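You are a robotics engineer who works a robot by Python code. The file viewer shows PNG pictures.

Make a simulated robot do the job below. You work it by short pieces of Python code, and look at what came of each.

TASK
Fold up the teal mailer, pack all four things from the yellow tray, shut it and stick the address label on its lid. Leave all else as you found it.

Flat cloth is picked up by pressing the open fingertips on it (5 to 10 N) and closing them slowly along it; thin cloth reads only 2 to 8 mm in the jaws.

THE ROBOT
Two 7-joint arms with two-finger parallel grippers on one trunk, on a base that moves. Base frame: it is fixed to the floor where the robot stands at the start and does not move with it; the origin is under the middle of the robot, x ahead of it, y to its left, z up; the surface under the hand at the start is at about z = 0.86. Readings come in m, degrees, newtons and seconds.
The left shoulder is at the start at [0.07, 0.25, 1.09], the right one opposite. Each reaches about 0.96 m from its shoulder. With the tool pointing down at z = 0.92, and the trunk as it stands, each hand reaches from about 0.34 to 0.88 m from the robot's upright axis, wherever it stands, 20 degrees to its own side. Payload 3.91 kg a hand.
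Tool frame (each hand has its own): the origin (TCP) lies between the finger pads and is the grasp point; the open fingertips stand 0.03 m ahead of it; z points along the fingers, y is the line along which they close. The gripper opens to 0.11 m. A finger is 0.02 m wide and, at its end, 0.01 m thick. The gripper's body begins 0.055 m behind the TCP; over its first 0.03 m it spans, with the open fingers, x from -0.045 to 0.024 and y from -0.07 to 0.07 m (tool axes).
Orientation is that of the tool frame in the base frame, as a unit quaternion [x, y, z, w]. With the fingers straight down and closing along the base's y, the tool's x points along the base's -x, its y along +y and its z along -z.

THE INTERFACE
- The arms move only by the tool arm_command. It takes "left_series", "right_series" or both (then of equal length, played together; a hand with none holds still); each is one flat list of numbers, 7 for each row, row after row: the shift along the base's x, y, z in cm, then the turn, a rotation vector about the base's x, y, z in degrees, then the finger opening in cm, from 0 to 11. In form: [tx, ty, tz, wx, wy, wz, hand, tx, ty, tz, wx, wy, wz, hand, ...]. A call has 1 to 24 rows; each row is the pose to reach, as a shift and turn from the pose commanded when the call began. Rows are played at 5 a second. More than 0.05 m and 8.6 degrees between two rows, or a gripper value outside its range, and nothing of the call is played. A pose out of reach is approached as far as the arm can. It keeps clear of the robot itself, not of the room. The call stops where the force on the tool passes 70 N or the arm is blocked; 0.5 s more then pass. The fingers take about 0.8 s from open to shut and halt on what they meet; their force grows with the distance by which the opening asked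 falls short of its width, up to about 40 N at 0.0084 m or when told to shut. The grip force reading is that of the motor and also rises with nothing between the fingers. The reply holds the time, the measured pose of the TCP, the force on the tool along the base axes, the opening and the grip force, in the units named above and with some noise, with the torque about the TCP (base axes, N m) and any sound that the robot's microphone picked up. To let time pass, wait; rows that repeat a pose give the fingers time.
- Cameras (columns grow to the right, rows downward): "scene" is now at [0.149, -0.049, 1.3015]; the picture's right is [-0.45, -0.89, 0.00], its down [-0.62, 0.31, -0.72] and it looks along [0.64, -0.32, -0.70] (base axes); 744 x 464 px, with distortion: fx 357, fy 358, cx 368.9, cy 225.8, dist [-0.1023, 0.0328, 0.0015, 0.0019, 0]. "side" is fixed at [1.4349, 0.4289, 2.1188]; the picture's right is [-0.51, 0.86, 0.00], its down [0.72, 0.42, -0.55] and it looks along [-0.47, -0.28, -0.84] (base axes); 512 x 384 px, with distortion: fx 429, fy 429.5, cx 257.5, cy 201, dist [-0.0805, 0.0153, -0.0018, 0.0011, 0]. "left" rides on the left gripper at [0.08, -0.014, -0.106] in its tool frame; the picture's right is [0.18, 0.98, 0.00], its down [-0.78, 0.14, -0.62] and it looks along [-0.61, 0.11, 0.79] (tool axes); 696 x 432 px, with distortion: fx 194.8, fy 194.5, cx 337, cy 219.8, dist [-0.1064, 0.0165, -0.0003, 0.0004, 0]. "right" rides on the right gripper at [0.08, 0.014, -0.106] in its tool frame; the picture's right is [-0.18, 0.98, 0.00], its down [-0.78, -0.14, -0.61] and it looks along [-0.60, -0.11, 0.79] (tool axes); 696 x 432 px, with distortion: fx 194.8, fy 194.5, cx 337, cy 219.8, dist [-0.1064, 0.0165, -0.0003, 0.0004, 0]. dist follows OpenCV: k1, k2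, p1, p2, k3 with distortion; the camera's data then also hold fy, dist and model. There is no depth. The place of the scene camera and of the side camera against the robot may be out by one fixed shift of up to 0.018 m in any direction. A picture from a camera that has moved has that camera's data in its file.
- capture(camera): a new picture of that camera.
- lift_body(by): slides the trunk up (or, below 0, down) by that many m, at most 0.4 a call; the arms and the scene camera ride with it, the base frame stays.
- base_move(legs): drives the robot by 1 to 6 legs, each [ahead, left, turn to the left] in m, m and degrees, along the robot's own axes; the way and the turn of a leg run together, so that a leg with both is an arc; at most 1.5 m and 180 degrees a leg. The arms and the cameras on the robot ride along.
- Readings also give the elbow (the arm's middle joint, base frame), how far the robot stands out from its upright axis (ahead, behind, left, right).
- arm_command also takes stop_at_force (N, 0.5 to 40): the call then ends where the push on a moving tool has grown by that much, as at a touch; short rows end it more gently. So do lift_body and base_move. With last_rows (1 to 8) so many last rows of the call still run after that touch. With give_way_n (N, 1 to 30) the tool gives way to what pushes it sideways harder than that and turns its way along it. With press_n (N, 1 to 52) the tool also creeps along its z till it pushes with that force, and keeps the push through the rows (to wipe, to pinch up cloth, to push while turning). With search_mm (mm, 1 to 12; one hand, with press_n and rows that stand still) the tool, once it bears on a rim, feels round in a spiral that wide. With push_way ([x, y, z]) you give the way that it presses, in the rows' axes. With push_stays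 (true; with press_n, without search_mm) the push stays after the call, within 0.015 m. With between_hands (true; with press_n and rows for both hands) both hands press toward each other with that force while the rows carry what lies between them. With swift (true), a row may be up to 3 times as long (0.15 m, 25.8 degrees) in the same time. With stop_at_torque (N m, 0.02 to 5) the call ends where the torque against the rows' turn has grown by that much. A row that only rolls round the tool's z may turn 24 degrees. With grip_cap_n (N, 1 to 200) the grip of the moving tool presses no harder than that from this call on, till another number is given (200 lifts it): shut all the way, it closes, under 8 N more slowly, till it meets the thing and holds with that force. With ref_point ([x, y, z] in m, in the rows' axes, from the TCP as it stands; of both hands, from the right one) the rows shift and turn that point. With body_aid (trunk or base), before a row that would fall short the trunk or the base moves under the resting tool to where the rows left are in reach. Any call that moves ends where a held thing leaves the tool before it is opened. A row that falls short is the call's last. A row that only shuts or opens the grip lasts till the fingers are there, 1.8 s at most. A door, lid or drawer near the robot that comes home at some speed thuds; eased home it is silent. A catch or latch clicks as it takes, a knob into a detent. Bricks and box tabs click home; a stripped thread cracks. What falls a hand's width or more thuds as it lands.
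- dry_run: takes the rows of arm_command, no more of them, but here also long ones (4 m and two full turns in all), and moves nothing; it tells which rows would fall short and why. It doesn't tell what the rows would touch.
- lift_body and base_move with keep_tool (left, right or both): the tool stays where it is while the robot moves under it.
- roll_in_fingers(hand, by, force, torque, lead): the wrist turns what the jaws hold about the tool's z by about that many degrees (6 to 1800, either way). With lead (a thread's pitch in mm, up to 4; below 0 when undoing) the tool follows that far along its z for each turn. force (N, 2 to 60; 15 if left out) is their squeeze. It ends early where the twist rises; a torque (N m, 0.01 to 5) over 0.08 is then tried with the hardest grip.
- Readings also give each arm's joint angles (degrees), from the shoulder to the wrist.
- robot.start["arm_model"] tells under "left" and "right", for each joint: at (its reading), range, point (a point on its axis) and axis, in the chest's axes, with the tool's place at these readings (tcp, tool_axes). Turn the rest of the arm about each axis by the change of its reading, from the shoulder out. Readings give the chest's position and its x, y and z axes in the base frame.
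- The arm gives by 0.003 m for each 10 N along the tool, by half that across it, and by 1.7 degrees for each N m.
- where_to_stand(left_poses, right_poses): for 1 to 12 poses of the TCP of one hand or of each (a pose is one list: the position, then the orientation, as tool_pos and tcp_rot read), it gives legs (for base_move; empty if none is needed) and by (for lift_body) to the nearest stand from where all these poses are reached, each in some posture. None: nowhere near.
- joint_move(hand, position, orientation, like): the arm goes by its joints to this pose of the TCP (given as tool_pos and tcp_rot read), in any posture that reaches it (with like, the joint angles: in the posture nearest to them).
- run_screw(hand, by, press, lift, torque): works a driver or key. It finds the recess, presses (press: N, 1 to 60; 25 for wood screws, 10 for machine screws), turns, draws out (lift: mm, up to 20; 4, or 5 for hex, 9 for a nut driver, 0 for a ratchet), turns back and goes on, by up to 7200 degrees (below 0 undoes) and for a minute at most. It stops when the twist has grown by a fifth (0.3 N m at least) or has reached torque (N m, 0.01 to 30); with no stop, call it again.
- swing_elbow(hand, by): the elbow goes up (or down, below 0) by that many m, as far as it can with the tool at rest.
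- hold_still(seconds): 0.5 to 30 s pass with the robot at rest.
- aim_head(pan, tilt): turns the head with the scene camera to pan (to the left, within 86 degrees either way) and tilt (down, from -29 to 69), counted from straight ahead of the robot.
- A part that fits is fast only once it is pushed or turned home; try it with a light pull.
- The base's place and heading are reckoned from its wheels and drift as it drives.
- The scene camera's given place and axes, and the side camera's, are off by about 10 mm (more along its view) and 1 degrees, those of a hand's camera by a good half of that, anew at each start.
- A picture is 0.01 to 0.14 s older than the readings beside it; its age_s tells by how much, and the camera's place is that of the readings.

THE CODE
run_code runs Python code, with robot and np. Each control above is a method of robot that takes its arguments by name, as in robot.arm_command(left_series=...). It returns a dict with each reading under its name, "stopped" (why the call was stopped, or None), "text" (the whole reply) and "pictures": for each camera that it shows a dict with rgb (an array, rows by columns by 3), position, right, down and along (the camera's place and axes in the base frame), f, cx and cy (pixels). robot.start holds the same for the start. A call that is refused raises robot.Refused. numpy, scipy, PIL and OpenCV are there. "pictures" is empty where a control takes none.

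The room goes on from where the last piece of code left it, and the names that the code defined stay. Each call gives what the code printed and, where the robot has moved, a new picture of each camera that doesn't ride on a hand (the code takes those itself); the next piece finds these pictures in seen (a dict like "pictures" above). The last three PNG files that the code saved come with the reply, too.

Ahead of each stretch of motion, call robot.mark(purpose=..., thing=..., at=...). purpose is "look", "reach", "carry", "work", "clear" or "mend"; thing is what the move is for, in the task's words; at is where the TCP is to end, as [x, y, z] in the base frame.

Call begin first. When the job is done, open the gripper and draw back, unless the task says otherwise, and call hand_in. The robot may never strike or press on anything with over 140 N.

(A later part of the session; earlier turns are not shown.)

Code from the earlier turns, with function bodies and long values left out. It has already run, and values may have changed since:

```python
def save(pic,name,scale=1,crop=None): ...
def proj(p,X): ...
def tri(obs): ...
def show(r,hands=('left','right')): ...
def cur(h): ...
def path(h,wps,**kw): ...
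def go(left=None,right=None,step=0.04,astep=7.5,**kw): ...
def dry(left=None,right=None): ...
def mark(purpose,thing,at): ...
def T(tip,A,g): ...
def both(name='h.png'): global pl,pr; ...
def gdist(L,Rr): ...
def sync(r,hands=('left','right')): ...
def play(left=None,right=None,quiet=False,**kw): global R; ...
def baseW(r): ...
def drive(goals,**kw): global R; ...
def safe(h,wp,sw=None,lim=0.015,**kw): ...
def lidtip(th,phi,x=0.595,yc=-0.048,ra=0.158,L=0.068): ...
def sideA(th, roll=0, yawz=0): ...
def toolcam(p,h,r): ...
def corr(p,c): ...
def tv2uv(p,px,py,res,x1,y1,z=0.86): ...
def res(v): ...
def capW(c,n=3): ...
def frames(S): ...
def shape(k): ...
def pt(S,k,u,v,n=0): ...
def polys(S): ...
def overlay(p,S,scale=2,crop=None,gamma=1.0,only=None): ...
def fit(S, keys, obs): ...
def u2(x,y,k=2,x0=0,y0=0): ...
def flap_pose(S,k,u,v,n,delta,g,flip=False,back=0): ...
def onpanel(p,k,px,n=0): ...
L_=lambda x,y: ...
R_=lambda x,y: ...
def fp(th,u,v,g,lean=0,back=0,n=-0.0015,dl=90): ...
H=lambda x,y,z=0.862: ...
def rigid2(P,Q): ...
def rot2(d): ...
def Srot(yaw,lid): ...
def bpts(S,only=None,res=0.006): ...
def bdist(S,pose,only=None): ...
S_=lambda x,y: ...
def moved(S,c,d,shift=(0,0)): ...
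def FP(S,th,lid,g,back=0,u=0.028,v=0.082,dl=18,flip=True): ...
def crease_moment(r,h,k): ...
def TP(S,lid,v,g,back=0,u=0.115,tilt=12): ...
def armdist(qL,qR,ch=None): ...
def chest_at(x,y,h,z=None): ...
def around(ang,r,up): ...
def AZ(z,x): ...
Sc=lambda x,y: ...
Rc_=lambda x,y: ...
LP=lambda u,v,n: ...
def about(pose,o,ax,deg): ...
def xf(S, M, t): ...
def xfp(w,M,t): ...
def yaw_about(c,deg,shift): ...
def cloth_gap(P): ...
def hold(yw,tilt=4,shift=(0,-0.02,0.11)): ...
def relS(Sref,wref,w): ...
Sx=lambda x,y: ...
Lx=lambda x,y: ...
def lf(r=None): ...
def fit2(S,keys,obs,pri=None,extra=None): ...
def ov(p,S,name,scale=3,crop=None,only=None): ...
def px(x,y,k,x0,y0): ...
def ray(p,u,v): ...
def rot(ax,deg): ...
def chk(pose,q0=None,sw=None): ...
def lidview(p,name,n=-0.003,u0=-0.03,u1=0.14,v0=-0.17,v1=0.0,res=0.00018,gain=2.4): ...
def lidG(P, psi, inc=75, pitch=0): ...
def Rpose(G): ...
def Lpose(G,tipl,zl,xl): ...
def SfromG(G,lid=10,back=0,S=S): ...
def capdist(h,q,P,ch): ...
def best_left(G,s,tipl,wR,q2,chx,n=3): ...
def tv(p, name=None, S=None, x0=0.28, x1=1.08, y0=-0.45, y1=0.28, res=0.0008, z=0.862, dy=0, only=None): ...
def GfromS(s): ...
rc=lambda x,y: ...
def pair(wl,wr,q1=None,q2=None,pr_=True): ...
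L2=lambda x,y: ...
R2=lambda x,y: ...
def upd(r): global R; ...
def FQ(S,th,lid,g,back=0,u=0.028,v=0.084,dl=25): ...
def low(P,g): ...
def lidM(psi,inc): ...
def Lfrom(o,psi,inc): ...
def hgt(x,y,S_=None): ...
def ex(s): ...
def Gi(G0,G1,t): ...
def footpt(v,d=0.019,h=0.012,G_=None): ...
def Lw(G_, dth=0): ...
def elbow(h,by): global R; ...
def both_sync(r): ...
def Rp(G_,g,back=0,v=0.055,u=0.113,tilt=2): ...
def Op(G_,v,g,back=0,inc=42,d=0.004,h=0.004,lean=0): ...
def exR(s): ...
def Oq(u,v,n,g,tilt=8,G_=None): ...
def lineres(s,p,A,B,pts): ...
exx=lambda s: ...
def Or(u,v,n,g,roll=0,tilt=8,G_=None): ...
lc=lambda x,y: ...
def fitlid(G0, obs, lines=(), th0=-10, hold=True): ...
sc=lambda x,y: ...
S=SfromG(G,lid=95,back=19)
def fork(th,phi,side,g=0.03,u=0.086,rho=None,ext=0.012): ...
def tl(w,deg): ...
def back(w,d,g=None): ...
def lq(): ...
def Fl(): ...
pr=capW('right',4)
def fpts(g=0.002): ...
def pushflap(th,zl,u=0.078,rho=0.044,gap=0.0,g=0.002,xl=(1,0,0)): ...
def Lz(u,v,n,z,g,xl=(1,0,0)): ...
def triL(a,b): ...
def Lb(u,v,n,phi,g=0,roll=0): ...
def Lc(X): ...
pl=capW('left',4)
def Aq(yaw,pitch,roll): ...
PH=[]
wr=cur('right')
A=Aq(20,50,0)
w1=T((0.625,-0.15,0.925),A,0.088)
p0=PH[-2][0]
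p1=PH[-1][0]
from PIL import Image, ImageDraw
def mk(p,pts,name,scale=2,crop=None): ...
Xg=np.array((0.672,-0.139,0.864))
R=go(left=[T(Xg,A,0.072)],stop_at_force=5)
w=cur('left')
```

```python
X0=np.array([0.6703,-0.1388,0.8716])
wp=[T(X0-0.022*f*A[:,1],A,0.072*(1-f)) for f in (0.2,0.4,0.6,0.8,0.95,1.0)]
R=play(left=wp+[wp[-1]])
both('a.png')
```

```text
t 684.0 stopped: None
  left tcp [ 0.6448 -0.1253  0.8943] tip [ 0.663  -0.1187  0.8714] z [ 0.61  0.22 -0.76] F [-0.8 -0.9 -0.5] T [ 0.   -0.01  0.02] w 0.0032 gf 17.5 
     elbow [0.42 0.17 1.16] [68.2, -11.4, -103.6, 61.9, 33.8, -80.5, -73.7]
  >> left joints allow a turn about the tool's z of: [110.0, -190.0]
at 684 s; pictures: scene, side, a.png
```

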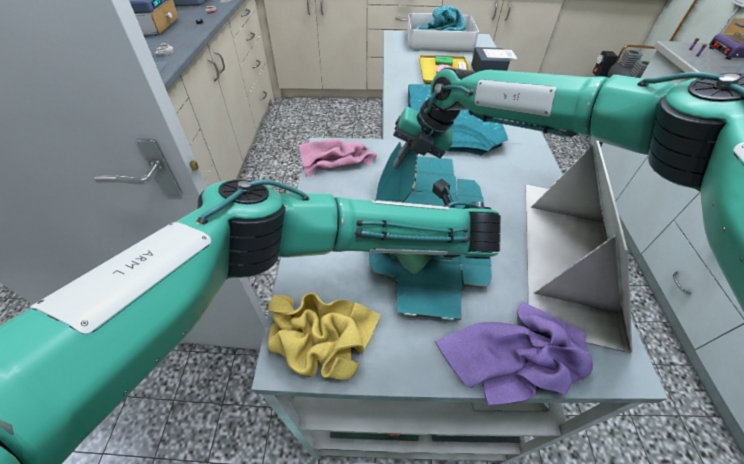

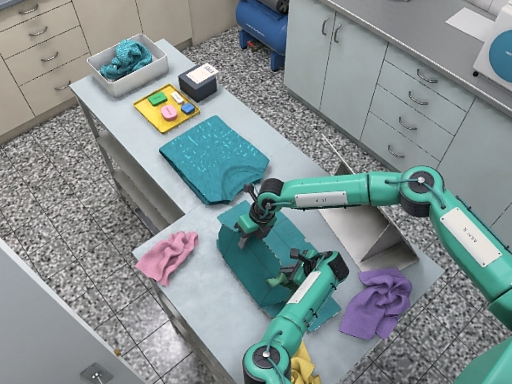

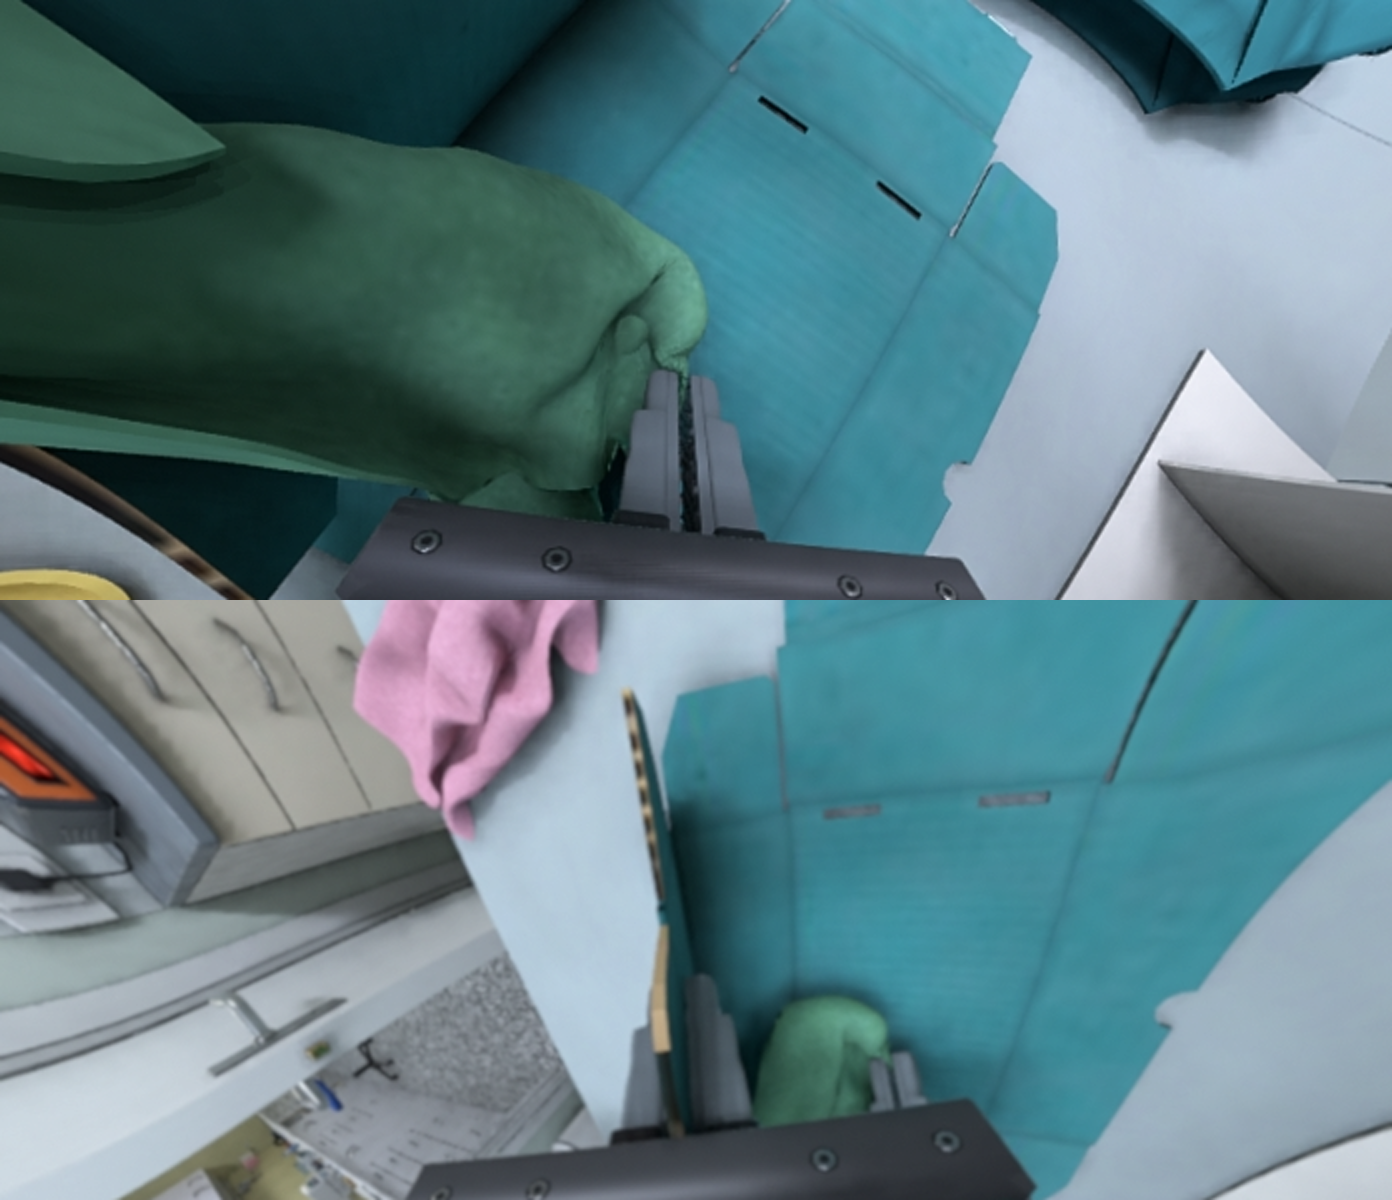

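```python
A2=Aq(10,40,0)
wp=[T((0.635,-0.128,0.92),A,0.0),T((0.58,-0.135,0.99),Aq(15,45,0),0.0),T((0.535,-0.122,1.042),A2,0.0)]
wend=T((0.48,-0.175,1.075),A2,0.0)
dry(left=path('left',wp+[wend]))
for w in path('left',wp):
    print([bdist(S,w,only=[k])[0] for k in ['dustN','tuck']],gdist(w,wr),end=';')
mark('work','green cloth',wp[-1][0])
R=go(left=wp,step=0.025)
both('a.png'); PH.append((pl,pr))
```

```text
every row is in reach
[0.008, 0.027] 0.045;[0.033, 0.04] 0.05;[0.056, 0.072] 0.069;[0.054, 0.08] 0.093;[0.065, 0.08] 0.12;[0.087, 0.088] 0.144;[0.1, 0.097] 0.15;t 686.4 stopped: None
  left tcp [ 0.5135 -0.1268  1.062 ] tip [ 0.5362 -0.1229  1.0428] z [ 0.76  0.13 -0.64] F [ 0.5 -0.9 -0.8] T [-0.01 -0.03  0.04] w 0.0032 gf 18.0 
     elbow [0.45 0.2  1.24] [80.5, -6.4, -101.0, 100.9, 33.4, -104.7, -65.8]
  >> left joints allow a turn about the tool's z of: [130.0, -190.0]
at 687 s; pictures: scene, side, a.png
```

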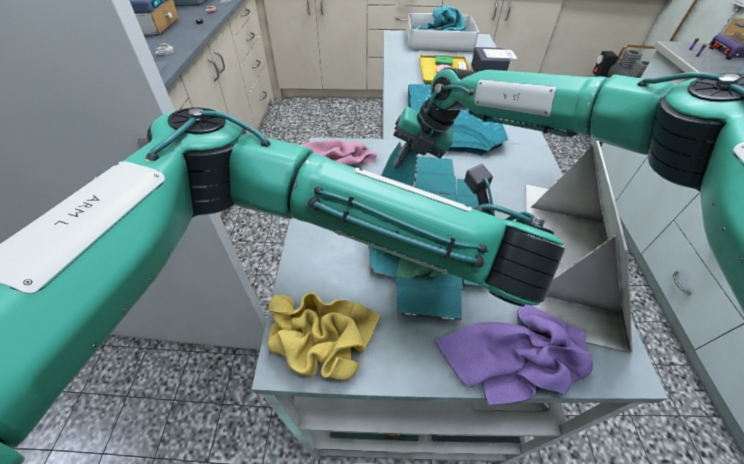

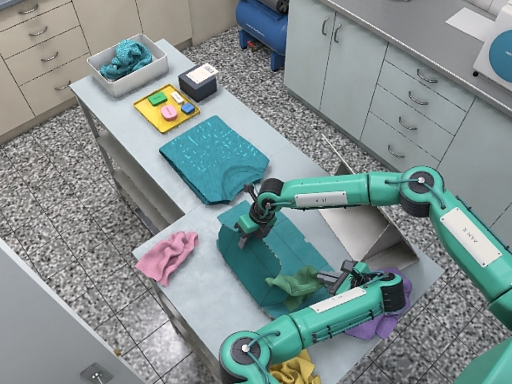

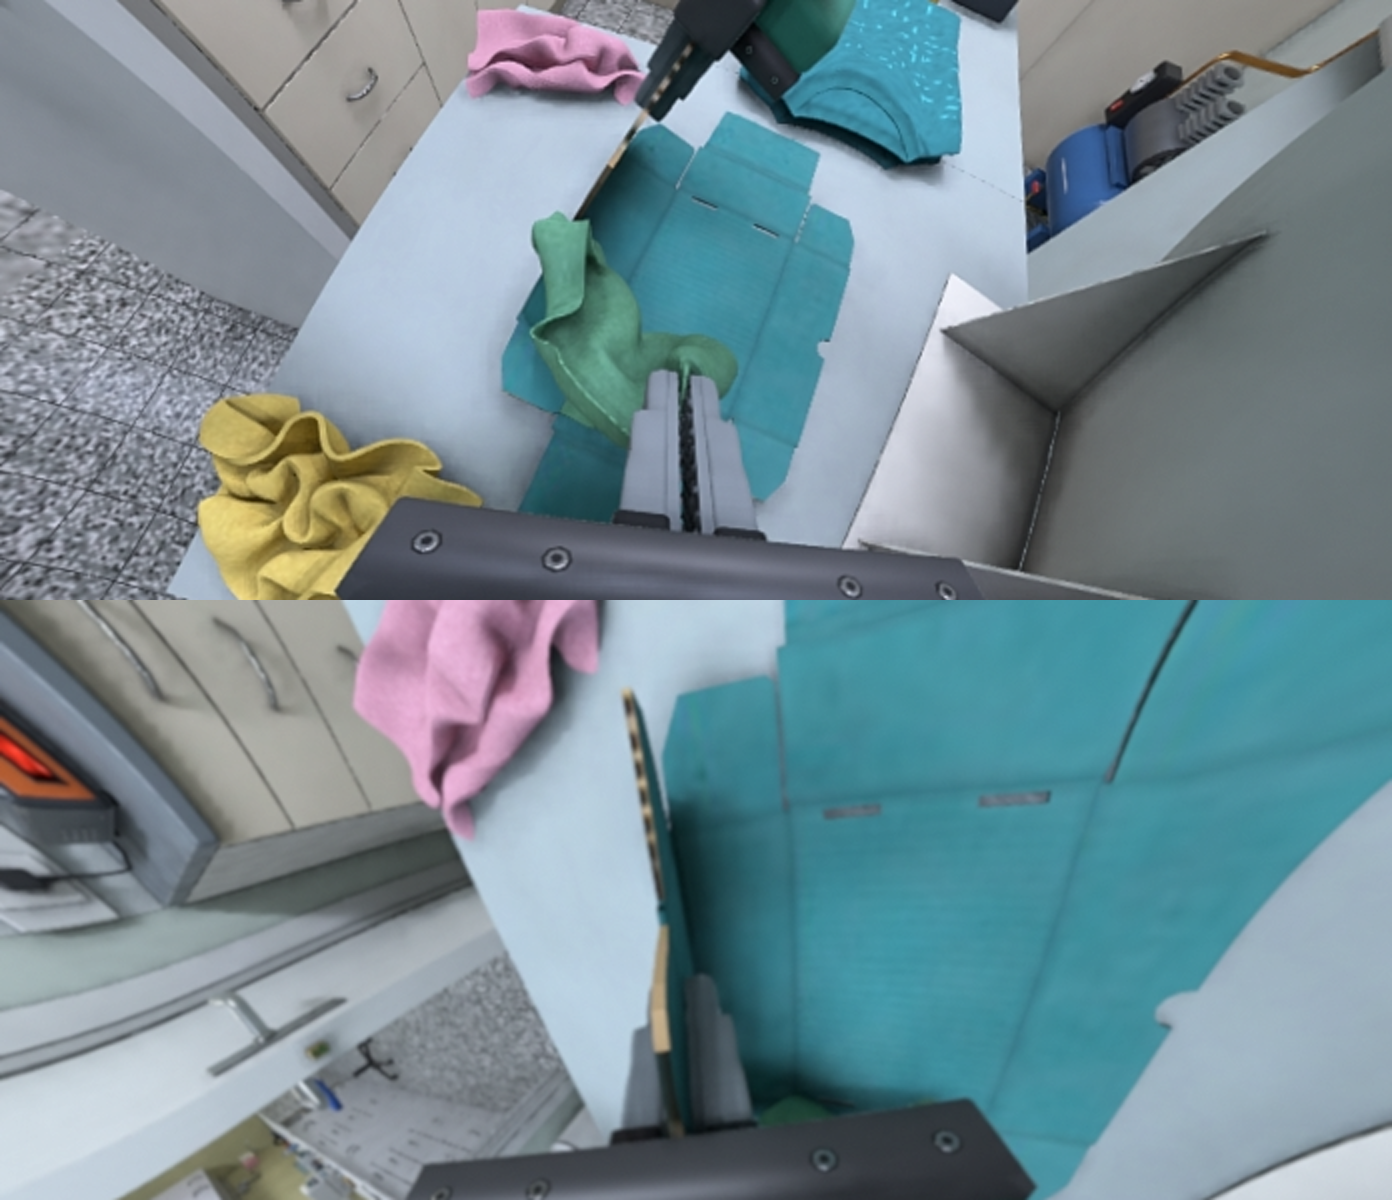

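```python
Cc=pt(S,'lid',0.1235,-0.10,0); print(Cc)
d=np.array([-0.63,-0.58,0.38]); d/=np.linalg.norm(d)
A3=Aq(-8,38,0)
wp=[T(Cc+0.17*d,Aq(0,40,0),0.0),T(Cc+0.24*d,A3,0.0)]
dry(left=path('left',wp+[T(Cc+0.28*d,A3,0.0)]))
R=go(left=wp,stop_at_force=6)
if R['stopped']: sync(R)
show(R,['right'])
both('a.png'); PH.append((pl,pr))
```

```text
[ 0.6164 -0.0396  0.9942]
every row is in reach
t 691.8 stopped: None
  left tcp [ 0.4306 -0.1868  1.1091] tip [ 0.454  -0.19    1.0906] z [ 0.78 -0.11 -0.62] F [-0.8 -0.9  0.6] T [ 0.02 -0.02  0.01] w 0.0032 gf 18.6 
     elbow [0.45 0.16 1.27] [84.6, -12.6, -99.3, 109.3, 33.8, -104.0, -71.1]
  >> left joints allow a turn about the tool's z of: [120.0, -150.0]
t 691.8 stopped: None
  right tcp [ 0.767  -0.0565  1.0042] tip [ 0.7698 -0.0441  0.9771] z [ 0.09  0.42 -0.9 ] F [-0.2 -0.7  1.9] T [-0.1   0.31  0.13] w 0.0021 gf 39.6 
     elbow [ 0.47 -0.35  1.29] [88.5, 20.1, -109.4, 60.2, -62.8, 52.7, 38.2]
  >> left joints allow a turn about the tool's z of: [120.0, -150.0]
at 692 s; pictures: scene, side, a.png
```

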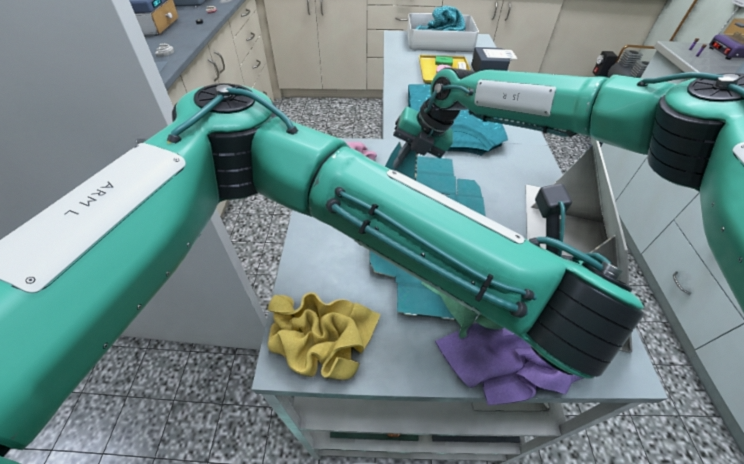

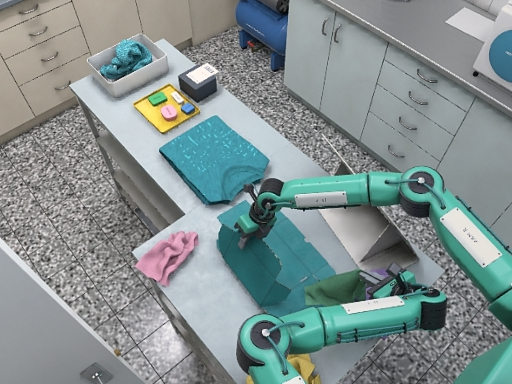

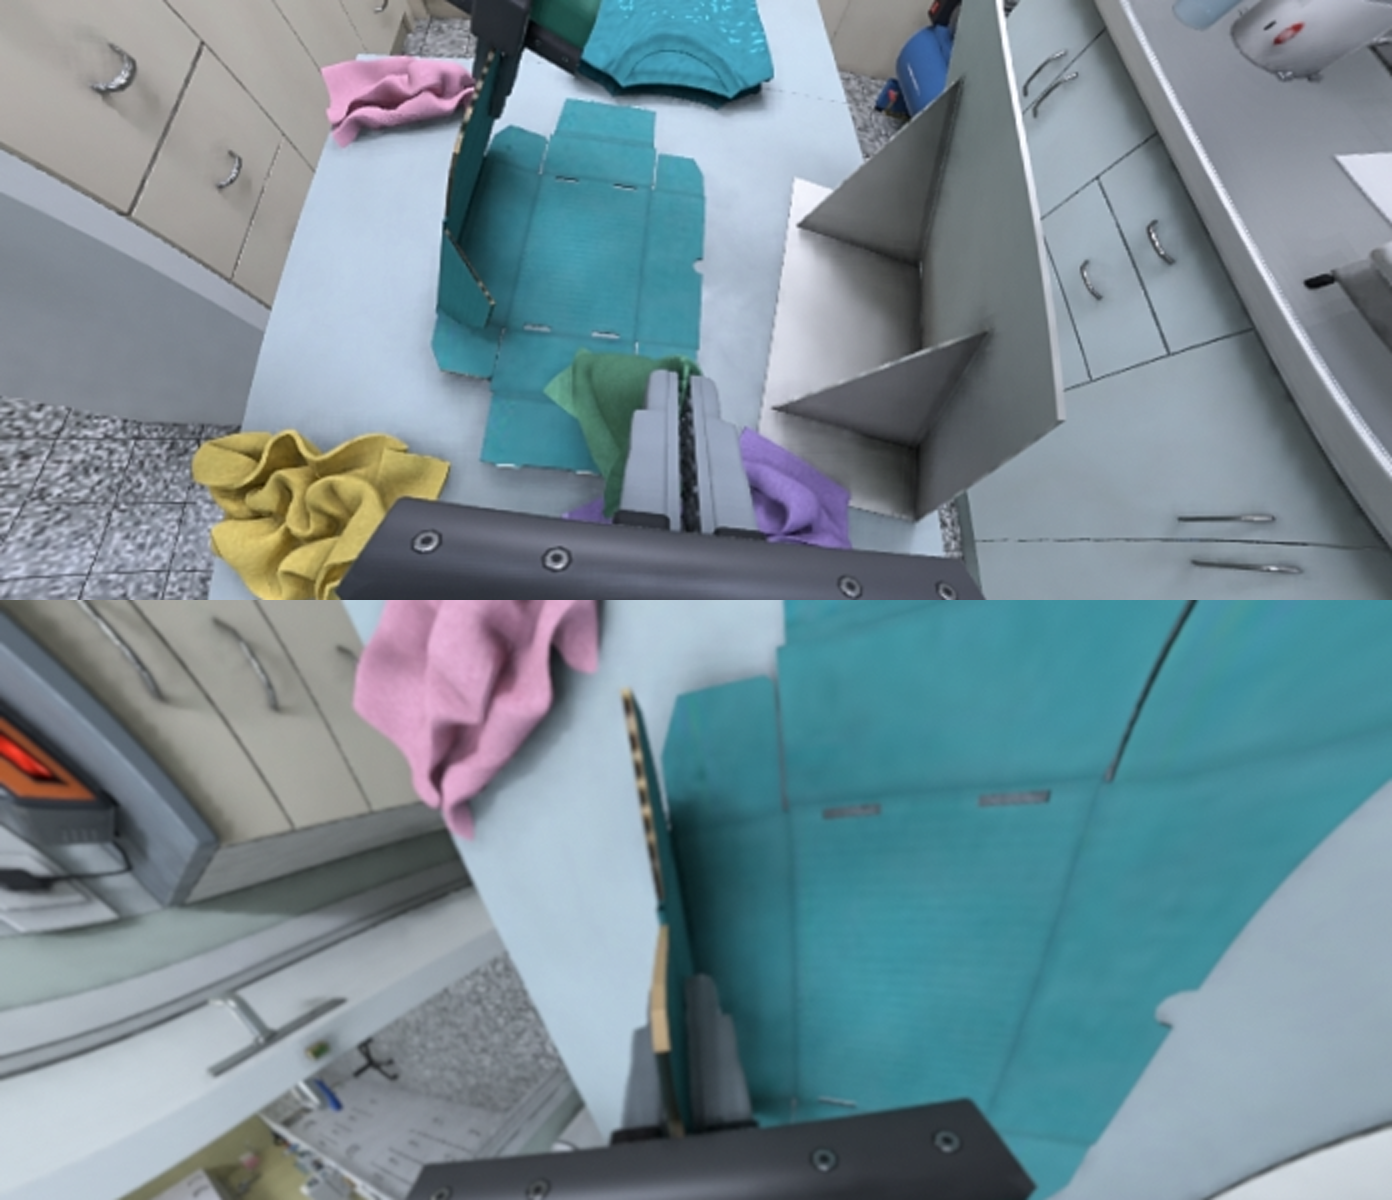

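```python
pd=capW('side',3); save(pd,'c.png',5,(240,220,460,384))
```

```text
at 693 s; pictures: c.png
```

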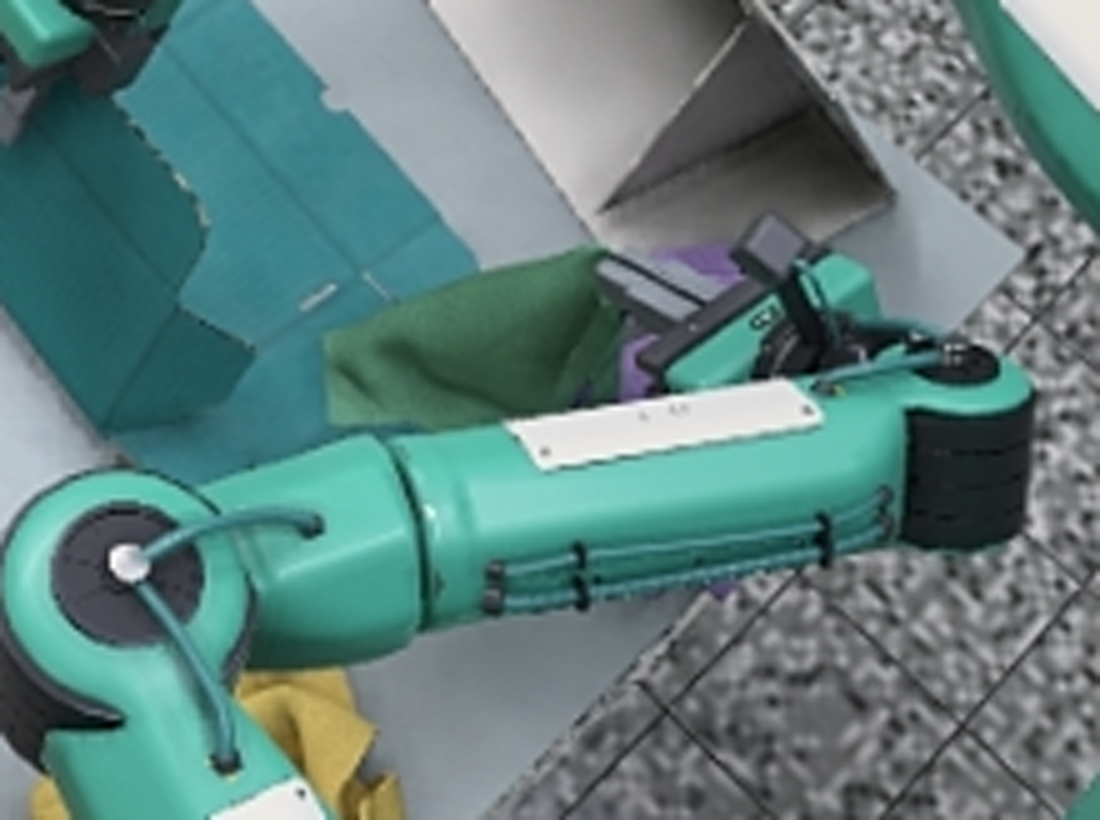

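```python
wp=[T((0.475,-0.165,1.17),Aq(-15,38,0),0.0),T((0.49,-0.02,1.185),Aq(-22,45,0),0.0),T((0.55,0.09,1.175),Aq(-20,55,0),0.0),T((0.595,0.115,1.16),Aq(-15,60,0),0.0)]
dry(left=path('left',wp))
safe('left',wp)
wp2=wp+[T((0.60,0.12,0.90),Aq(-15,70,0),0.0)]
safe('left',wp2)
```

```text
every row is in reach
safe left clear 0.101 ik trouble False q [  95.   38.  -89.  116.   69.  -78. -117.]
safe left clear 0.102 ik trouble False q [  73.   33.  -98.  101.   54.  -65. -119.]
at 693 s; pictures: scene, side
```

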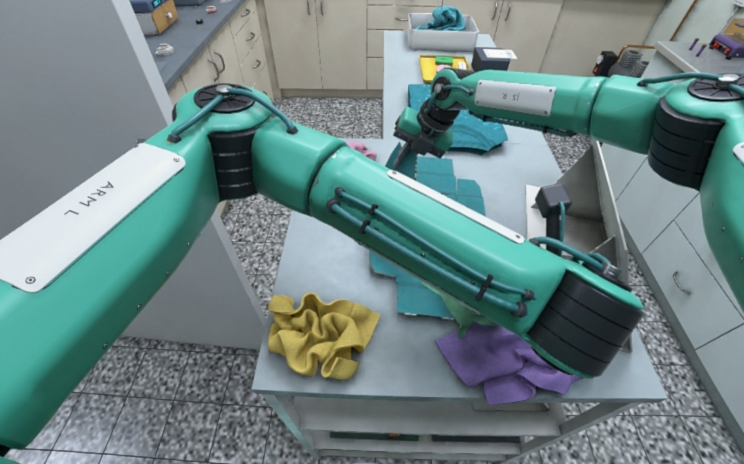

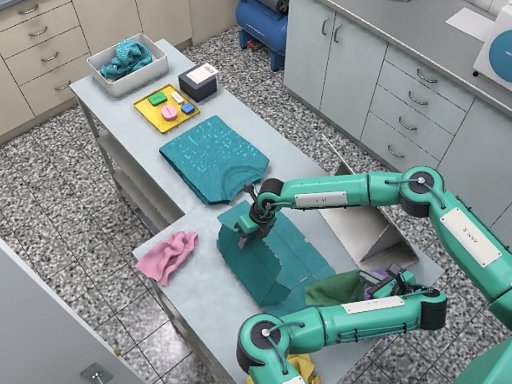

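```python
mark('carry','green cloth',(0.60,0.115,0.93))
R=go(left=wp,step=0.03)
ps=capW('scene',1); save(ps,'a.png',3,(180,60,520,380))
pd=capW('side',3); save(pd,'c.png',5,(150,220,370,384))
both('b.png')
```

```text
t 697.2 stopped: None
  left tcp [0.5801 0.118  1.1848] tip [0.5946 0.1141 1.1588] z [ 0.48 -0.13 -0.87] F [ 0.8 -0.7  0.1] T [-0.01  0.01  0.02] w 0.0032 gf 17.9 
     elbow [0.38 0.5  1.32] [91.6, 37.9, -84.8, 116.6, 67.1, -80.6, -117.4]
  >> left joints allow a turn about the tool's z of: [60.0, -310.0]
at 699 s; pictures: scene, side, a.png, c.png, b.png
```

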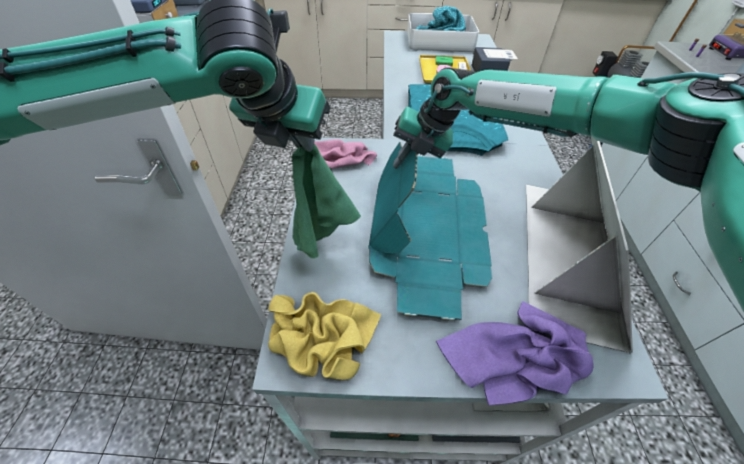

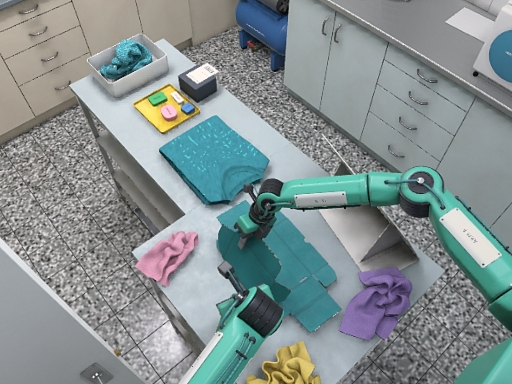

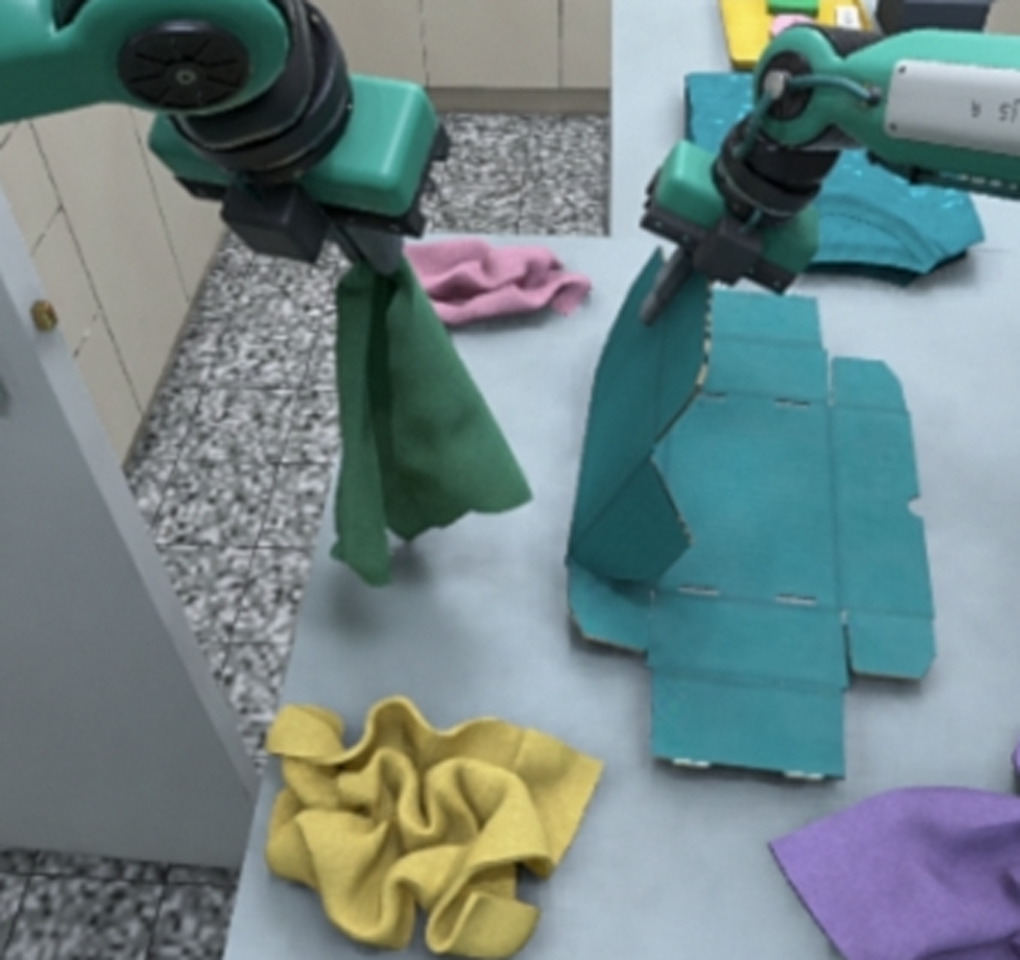

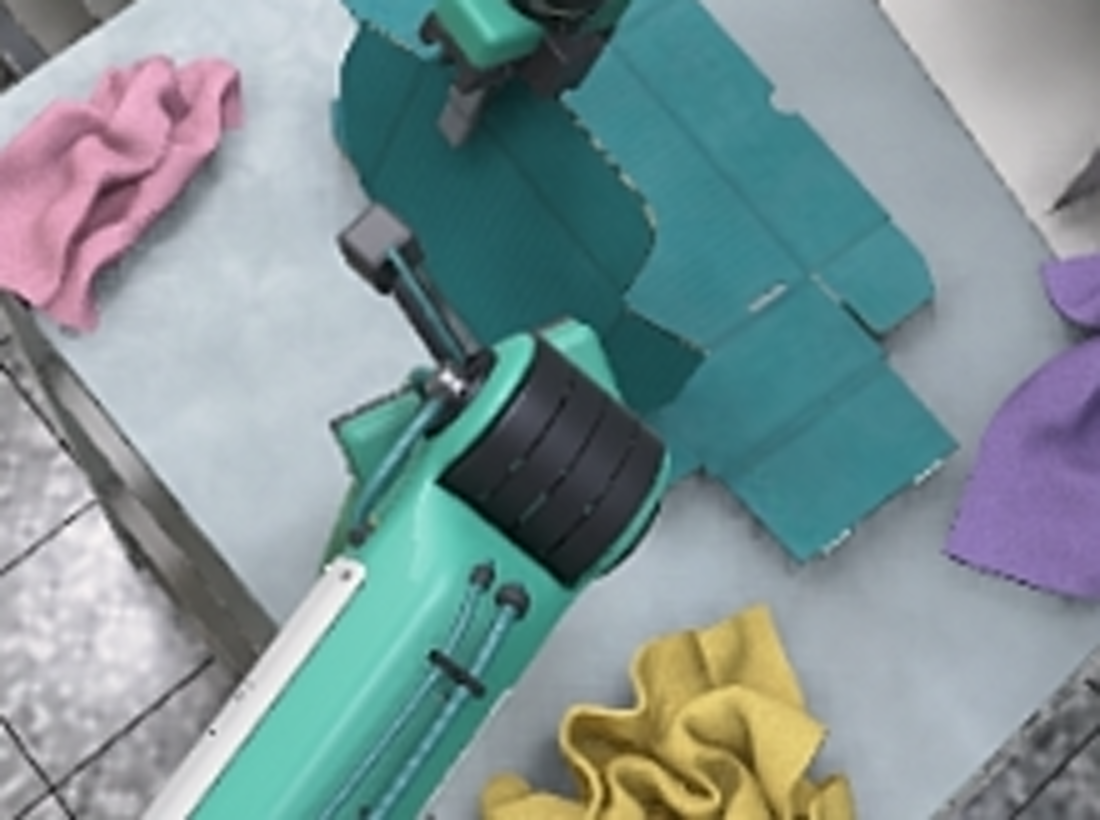

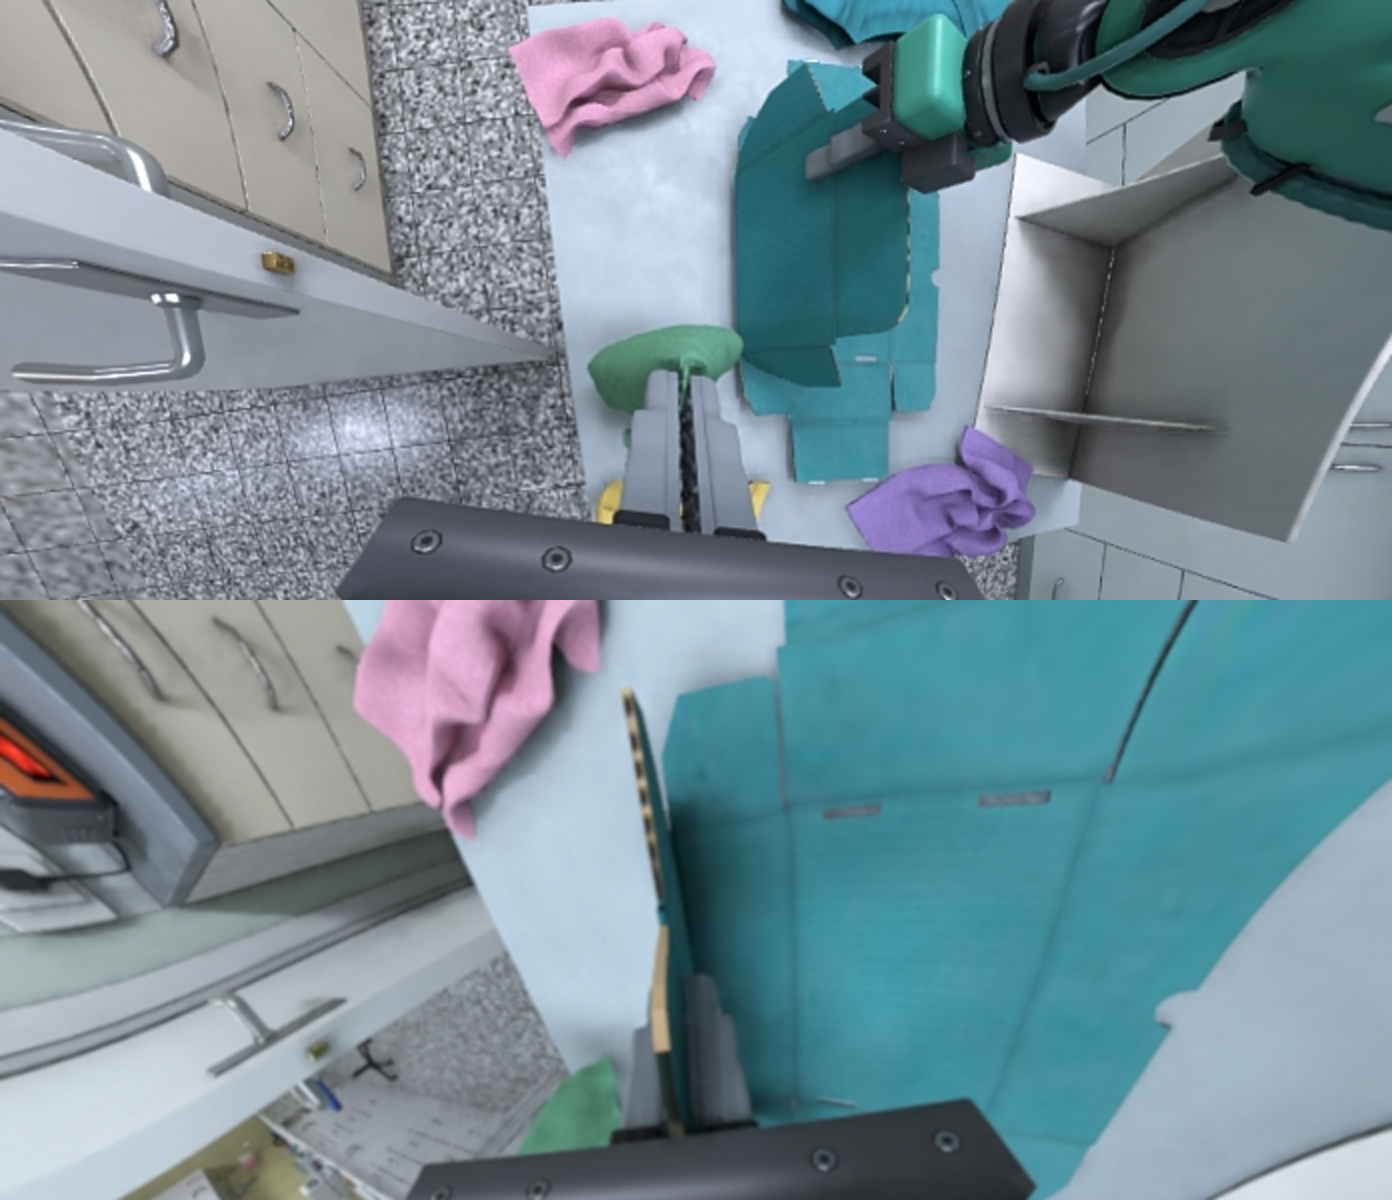

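```python
Ad=Aq(-12,65,0)
wp=[T((0.575,0.112,1.115),Ad,0.0),T((0.62,0.112,1.05),Ad,0.0),T((0.665,0.112,0.99),Ad,0.0)]
for w in wp: print(gdist(w,wr),bdist(S,w)[0])
R=go(left=wp,step=0.025)
ps=capW('scene',1); save(ps,'a.png',3,(180,60,520,380))
```

```text
0.179 0.179
0.142 0.147
0.103 0.113
t 704.2 stopped: None
  left tcp [0.6527 0.1154 1.0171] tip [0.665  0.1128 0.9899] z [ 0.41 -0.09 -0.91] F [-0.3 -0.6 -0.2] T [ 0.   -0.01  0.02] w 0.0032 gf 17.8 
     elbow [0.4  0.46 1.25] [79.4, 31.3, -93.0, 98.1, 58.3, -68.9, -121.3]
  >> left joints allow a turn about the tool's z of: [60.0, -350.0]
at 704 s; pictures: scene, side, a.png
```

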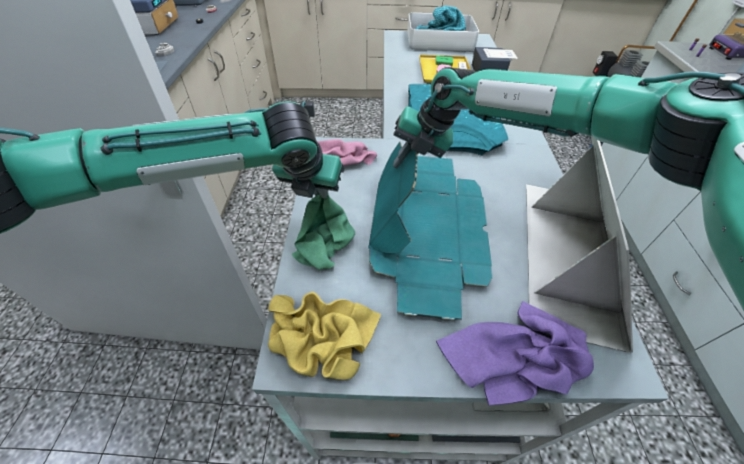

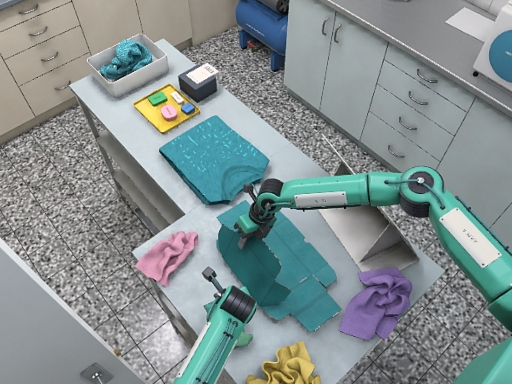

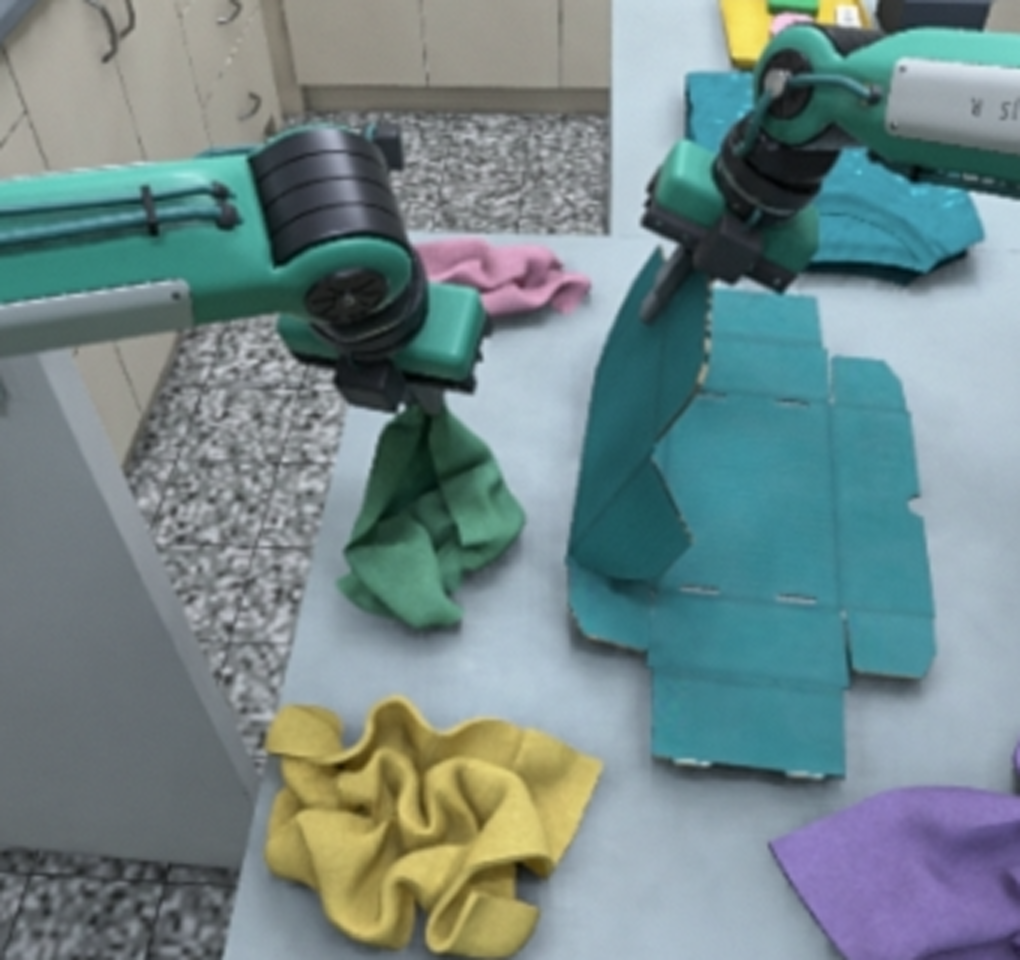

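```python
wp=[T((0.625,0.112,0.955),Ad,0.0),T((0.58,0.11,0.922),Ad,0.0),T((0.562,0.11,0.902),Ad,0.0)]
R=go(left=wp,step=0.025,quiet=True)
mark('clear','green cloth',(0.55,0.12,1.02))
R=play(left=[T((0.562,0.11,0.902),Ad,0.03),T((0.561,0.11,0.906),Ad,0.035),T((0.555,0.112,0.925),Ad,0.035),T((0.55,0.113,0.96),Ad,0.035),T((0.555,0.115,0.995),Ad,0.035)])
ps=capW('scene',1); save(ps,'a.png',3,(180,60,520,380))
tv(ps,'b.png',S)
```

```text
t 708.0 stopped: None
  left tcp [0.5422 0.1182 1.0223] tip [0.5545 0.1157 0.995 ] z [ 0.41 -0.08 -0.91] F [ 0.1 -0.6  0.2] T [-0.02  0.    0.03] w 0.0353 gf 0.1 
     elbow [0.37 0.49 1.23] [77.4, 37.3, -93.4, 118.1, 52.1, -76.4, -108.1]
  >> left joints allow a turn about the tool's z of: [90.0, -350.0]
at 708 s; pictures: scene, side, a.png, b.png
```

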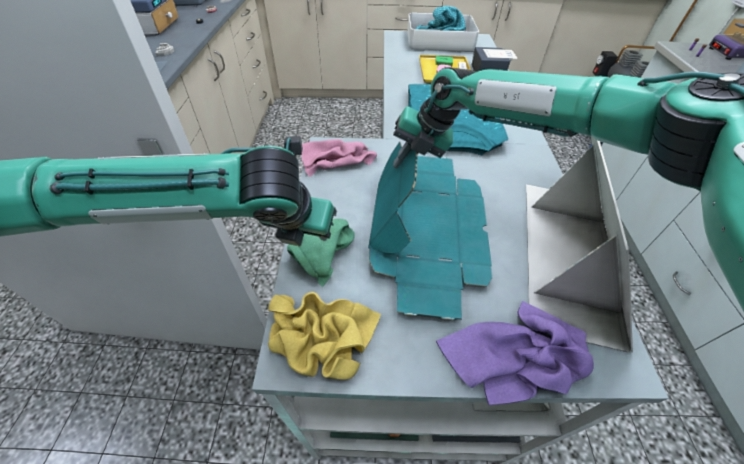

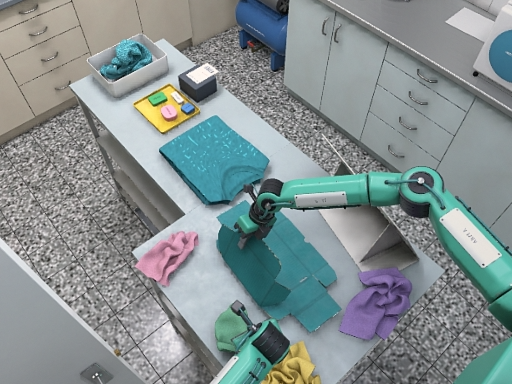

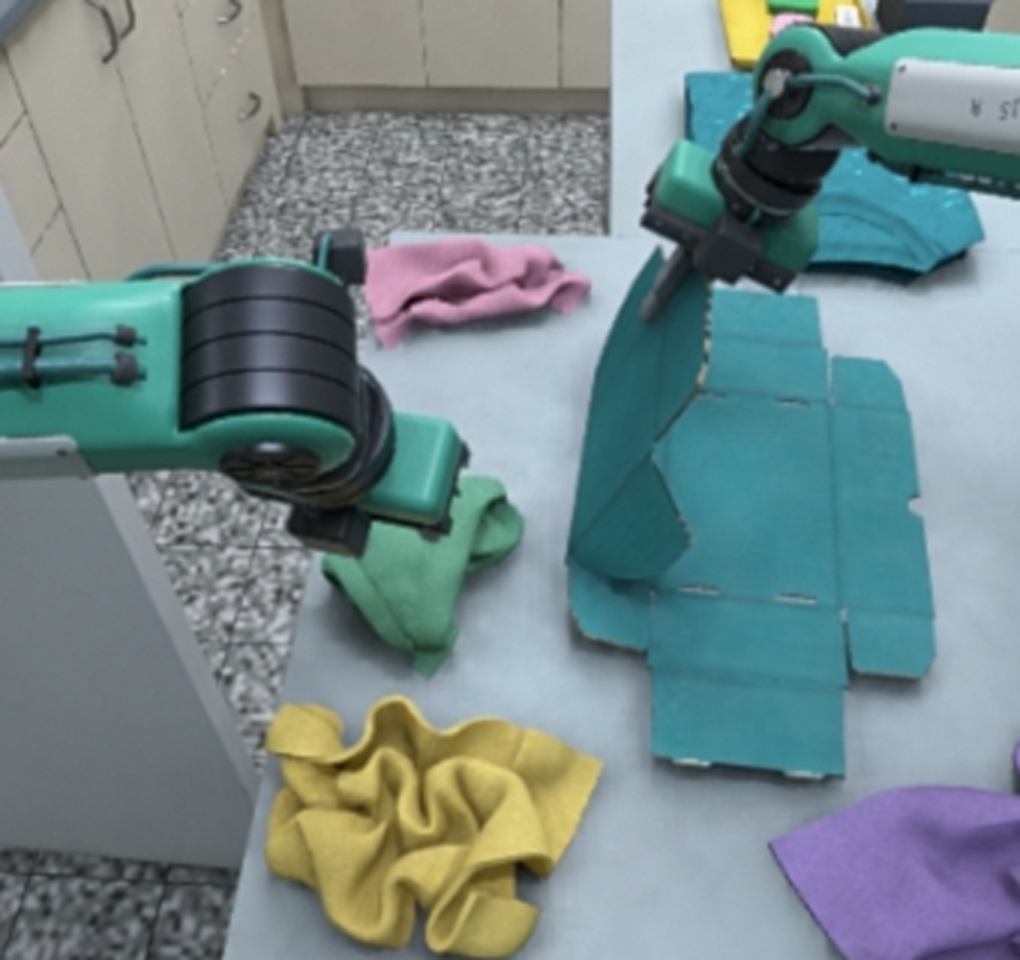

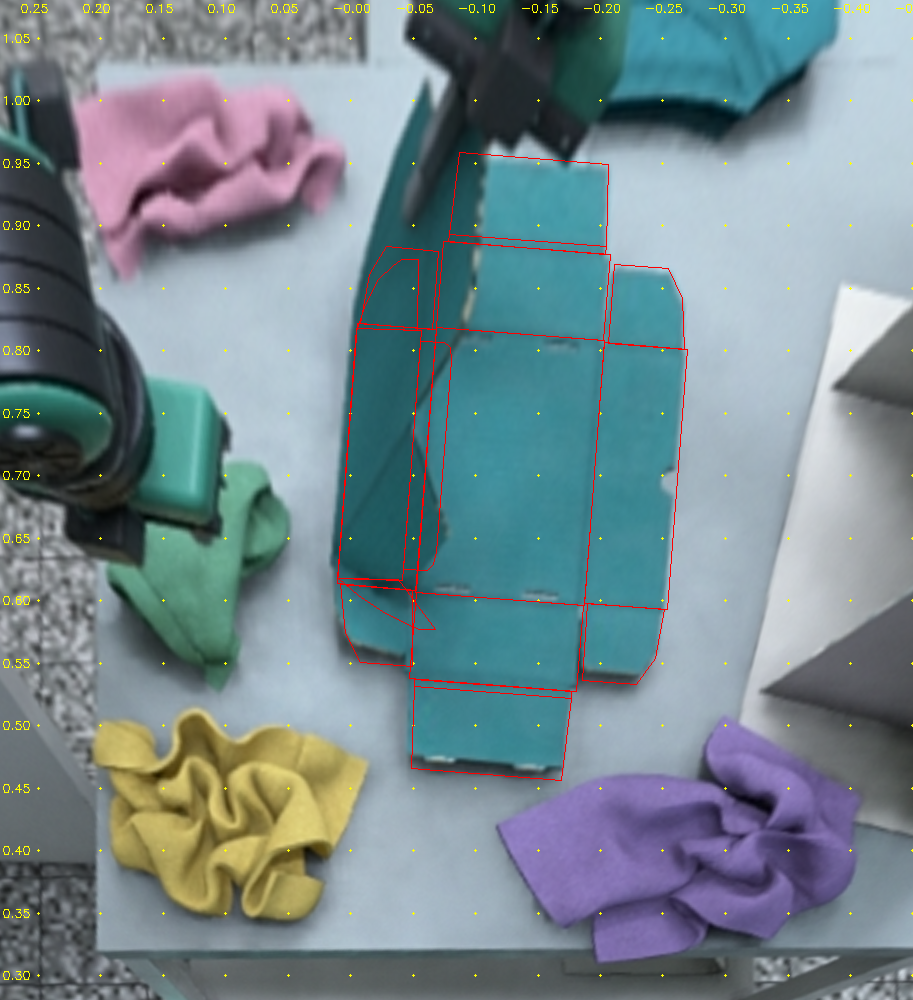

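```python
ps=capW('scene',3); pd=capW('side',3); both('h.png')
ov(ps,S,'a.png',6,(350,130,510,335))
ov(pd,S,'b.png',7,(200,190,350,340))
```

```text
at 708 s; pictures: h.png, a.png, b.png
```

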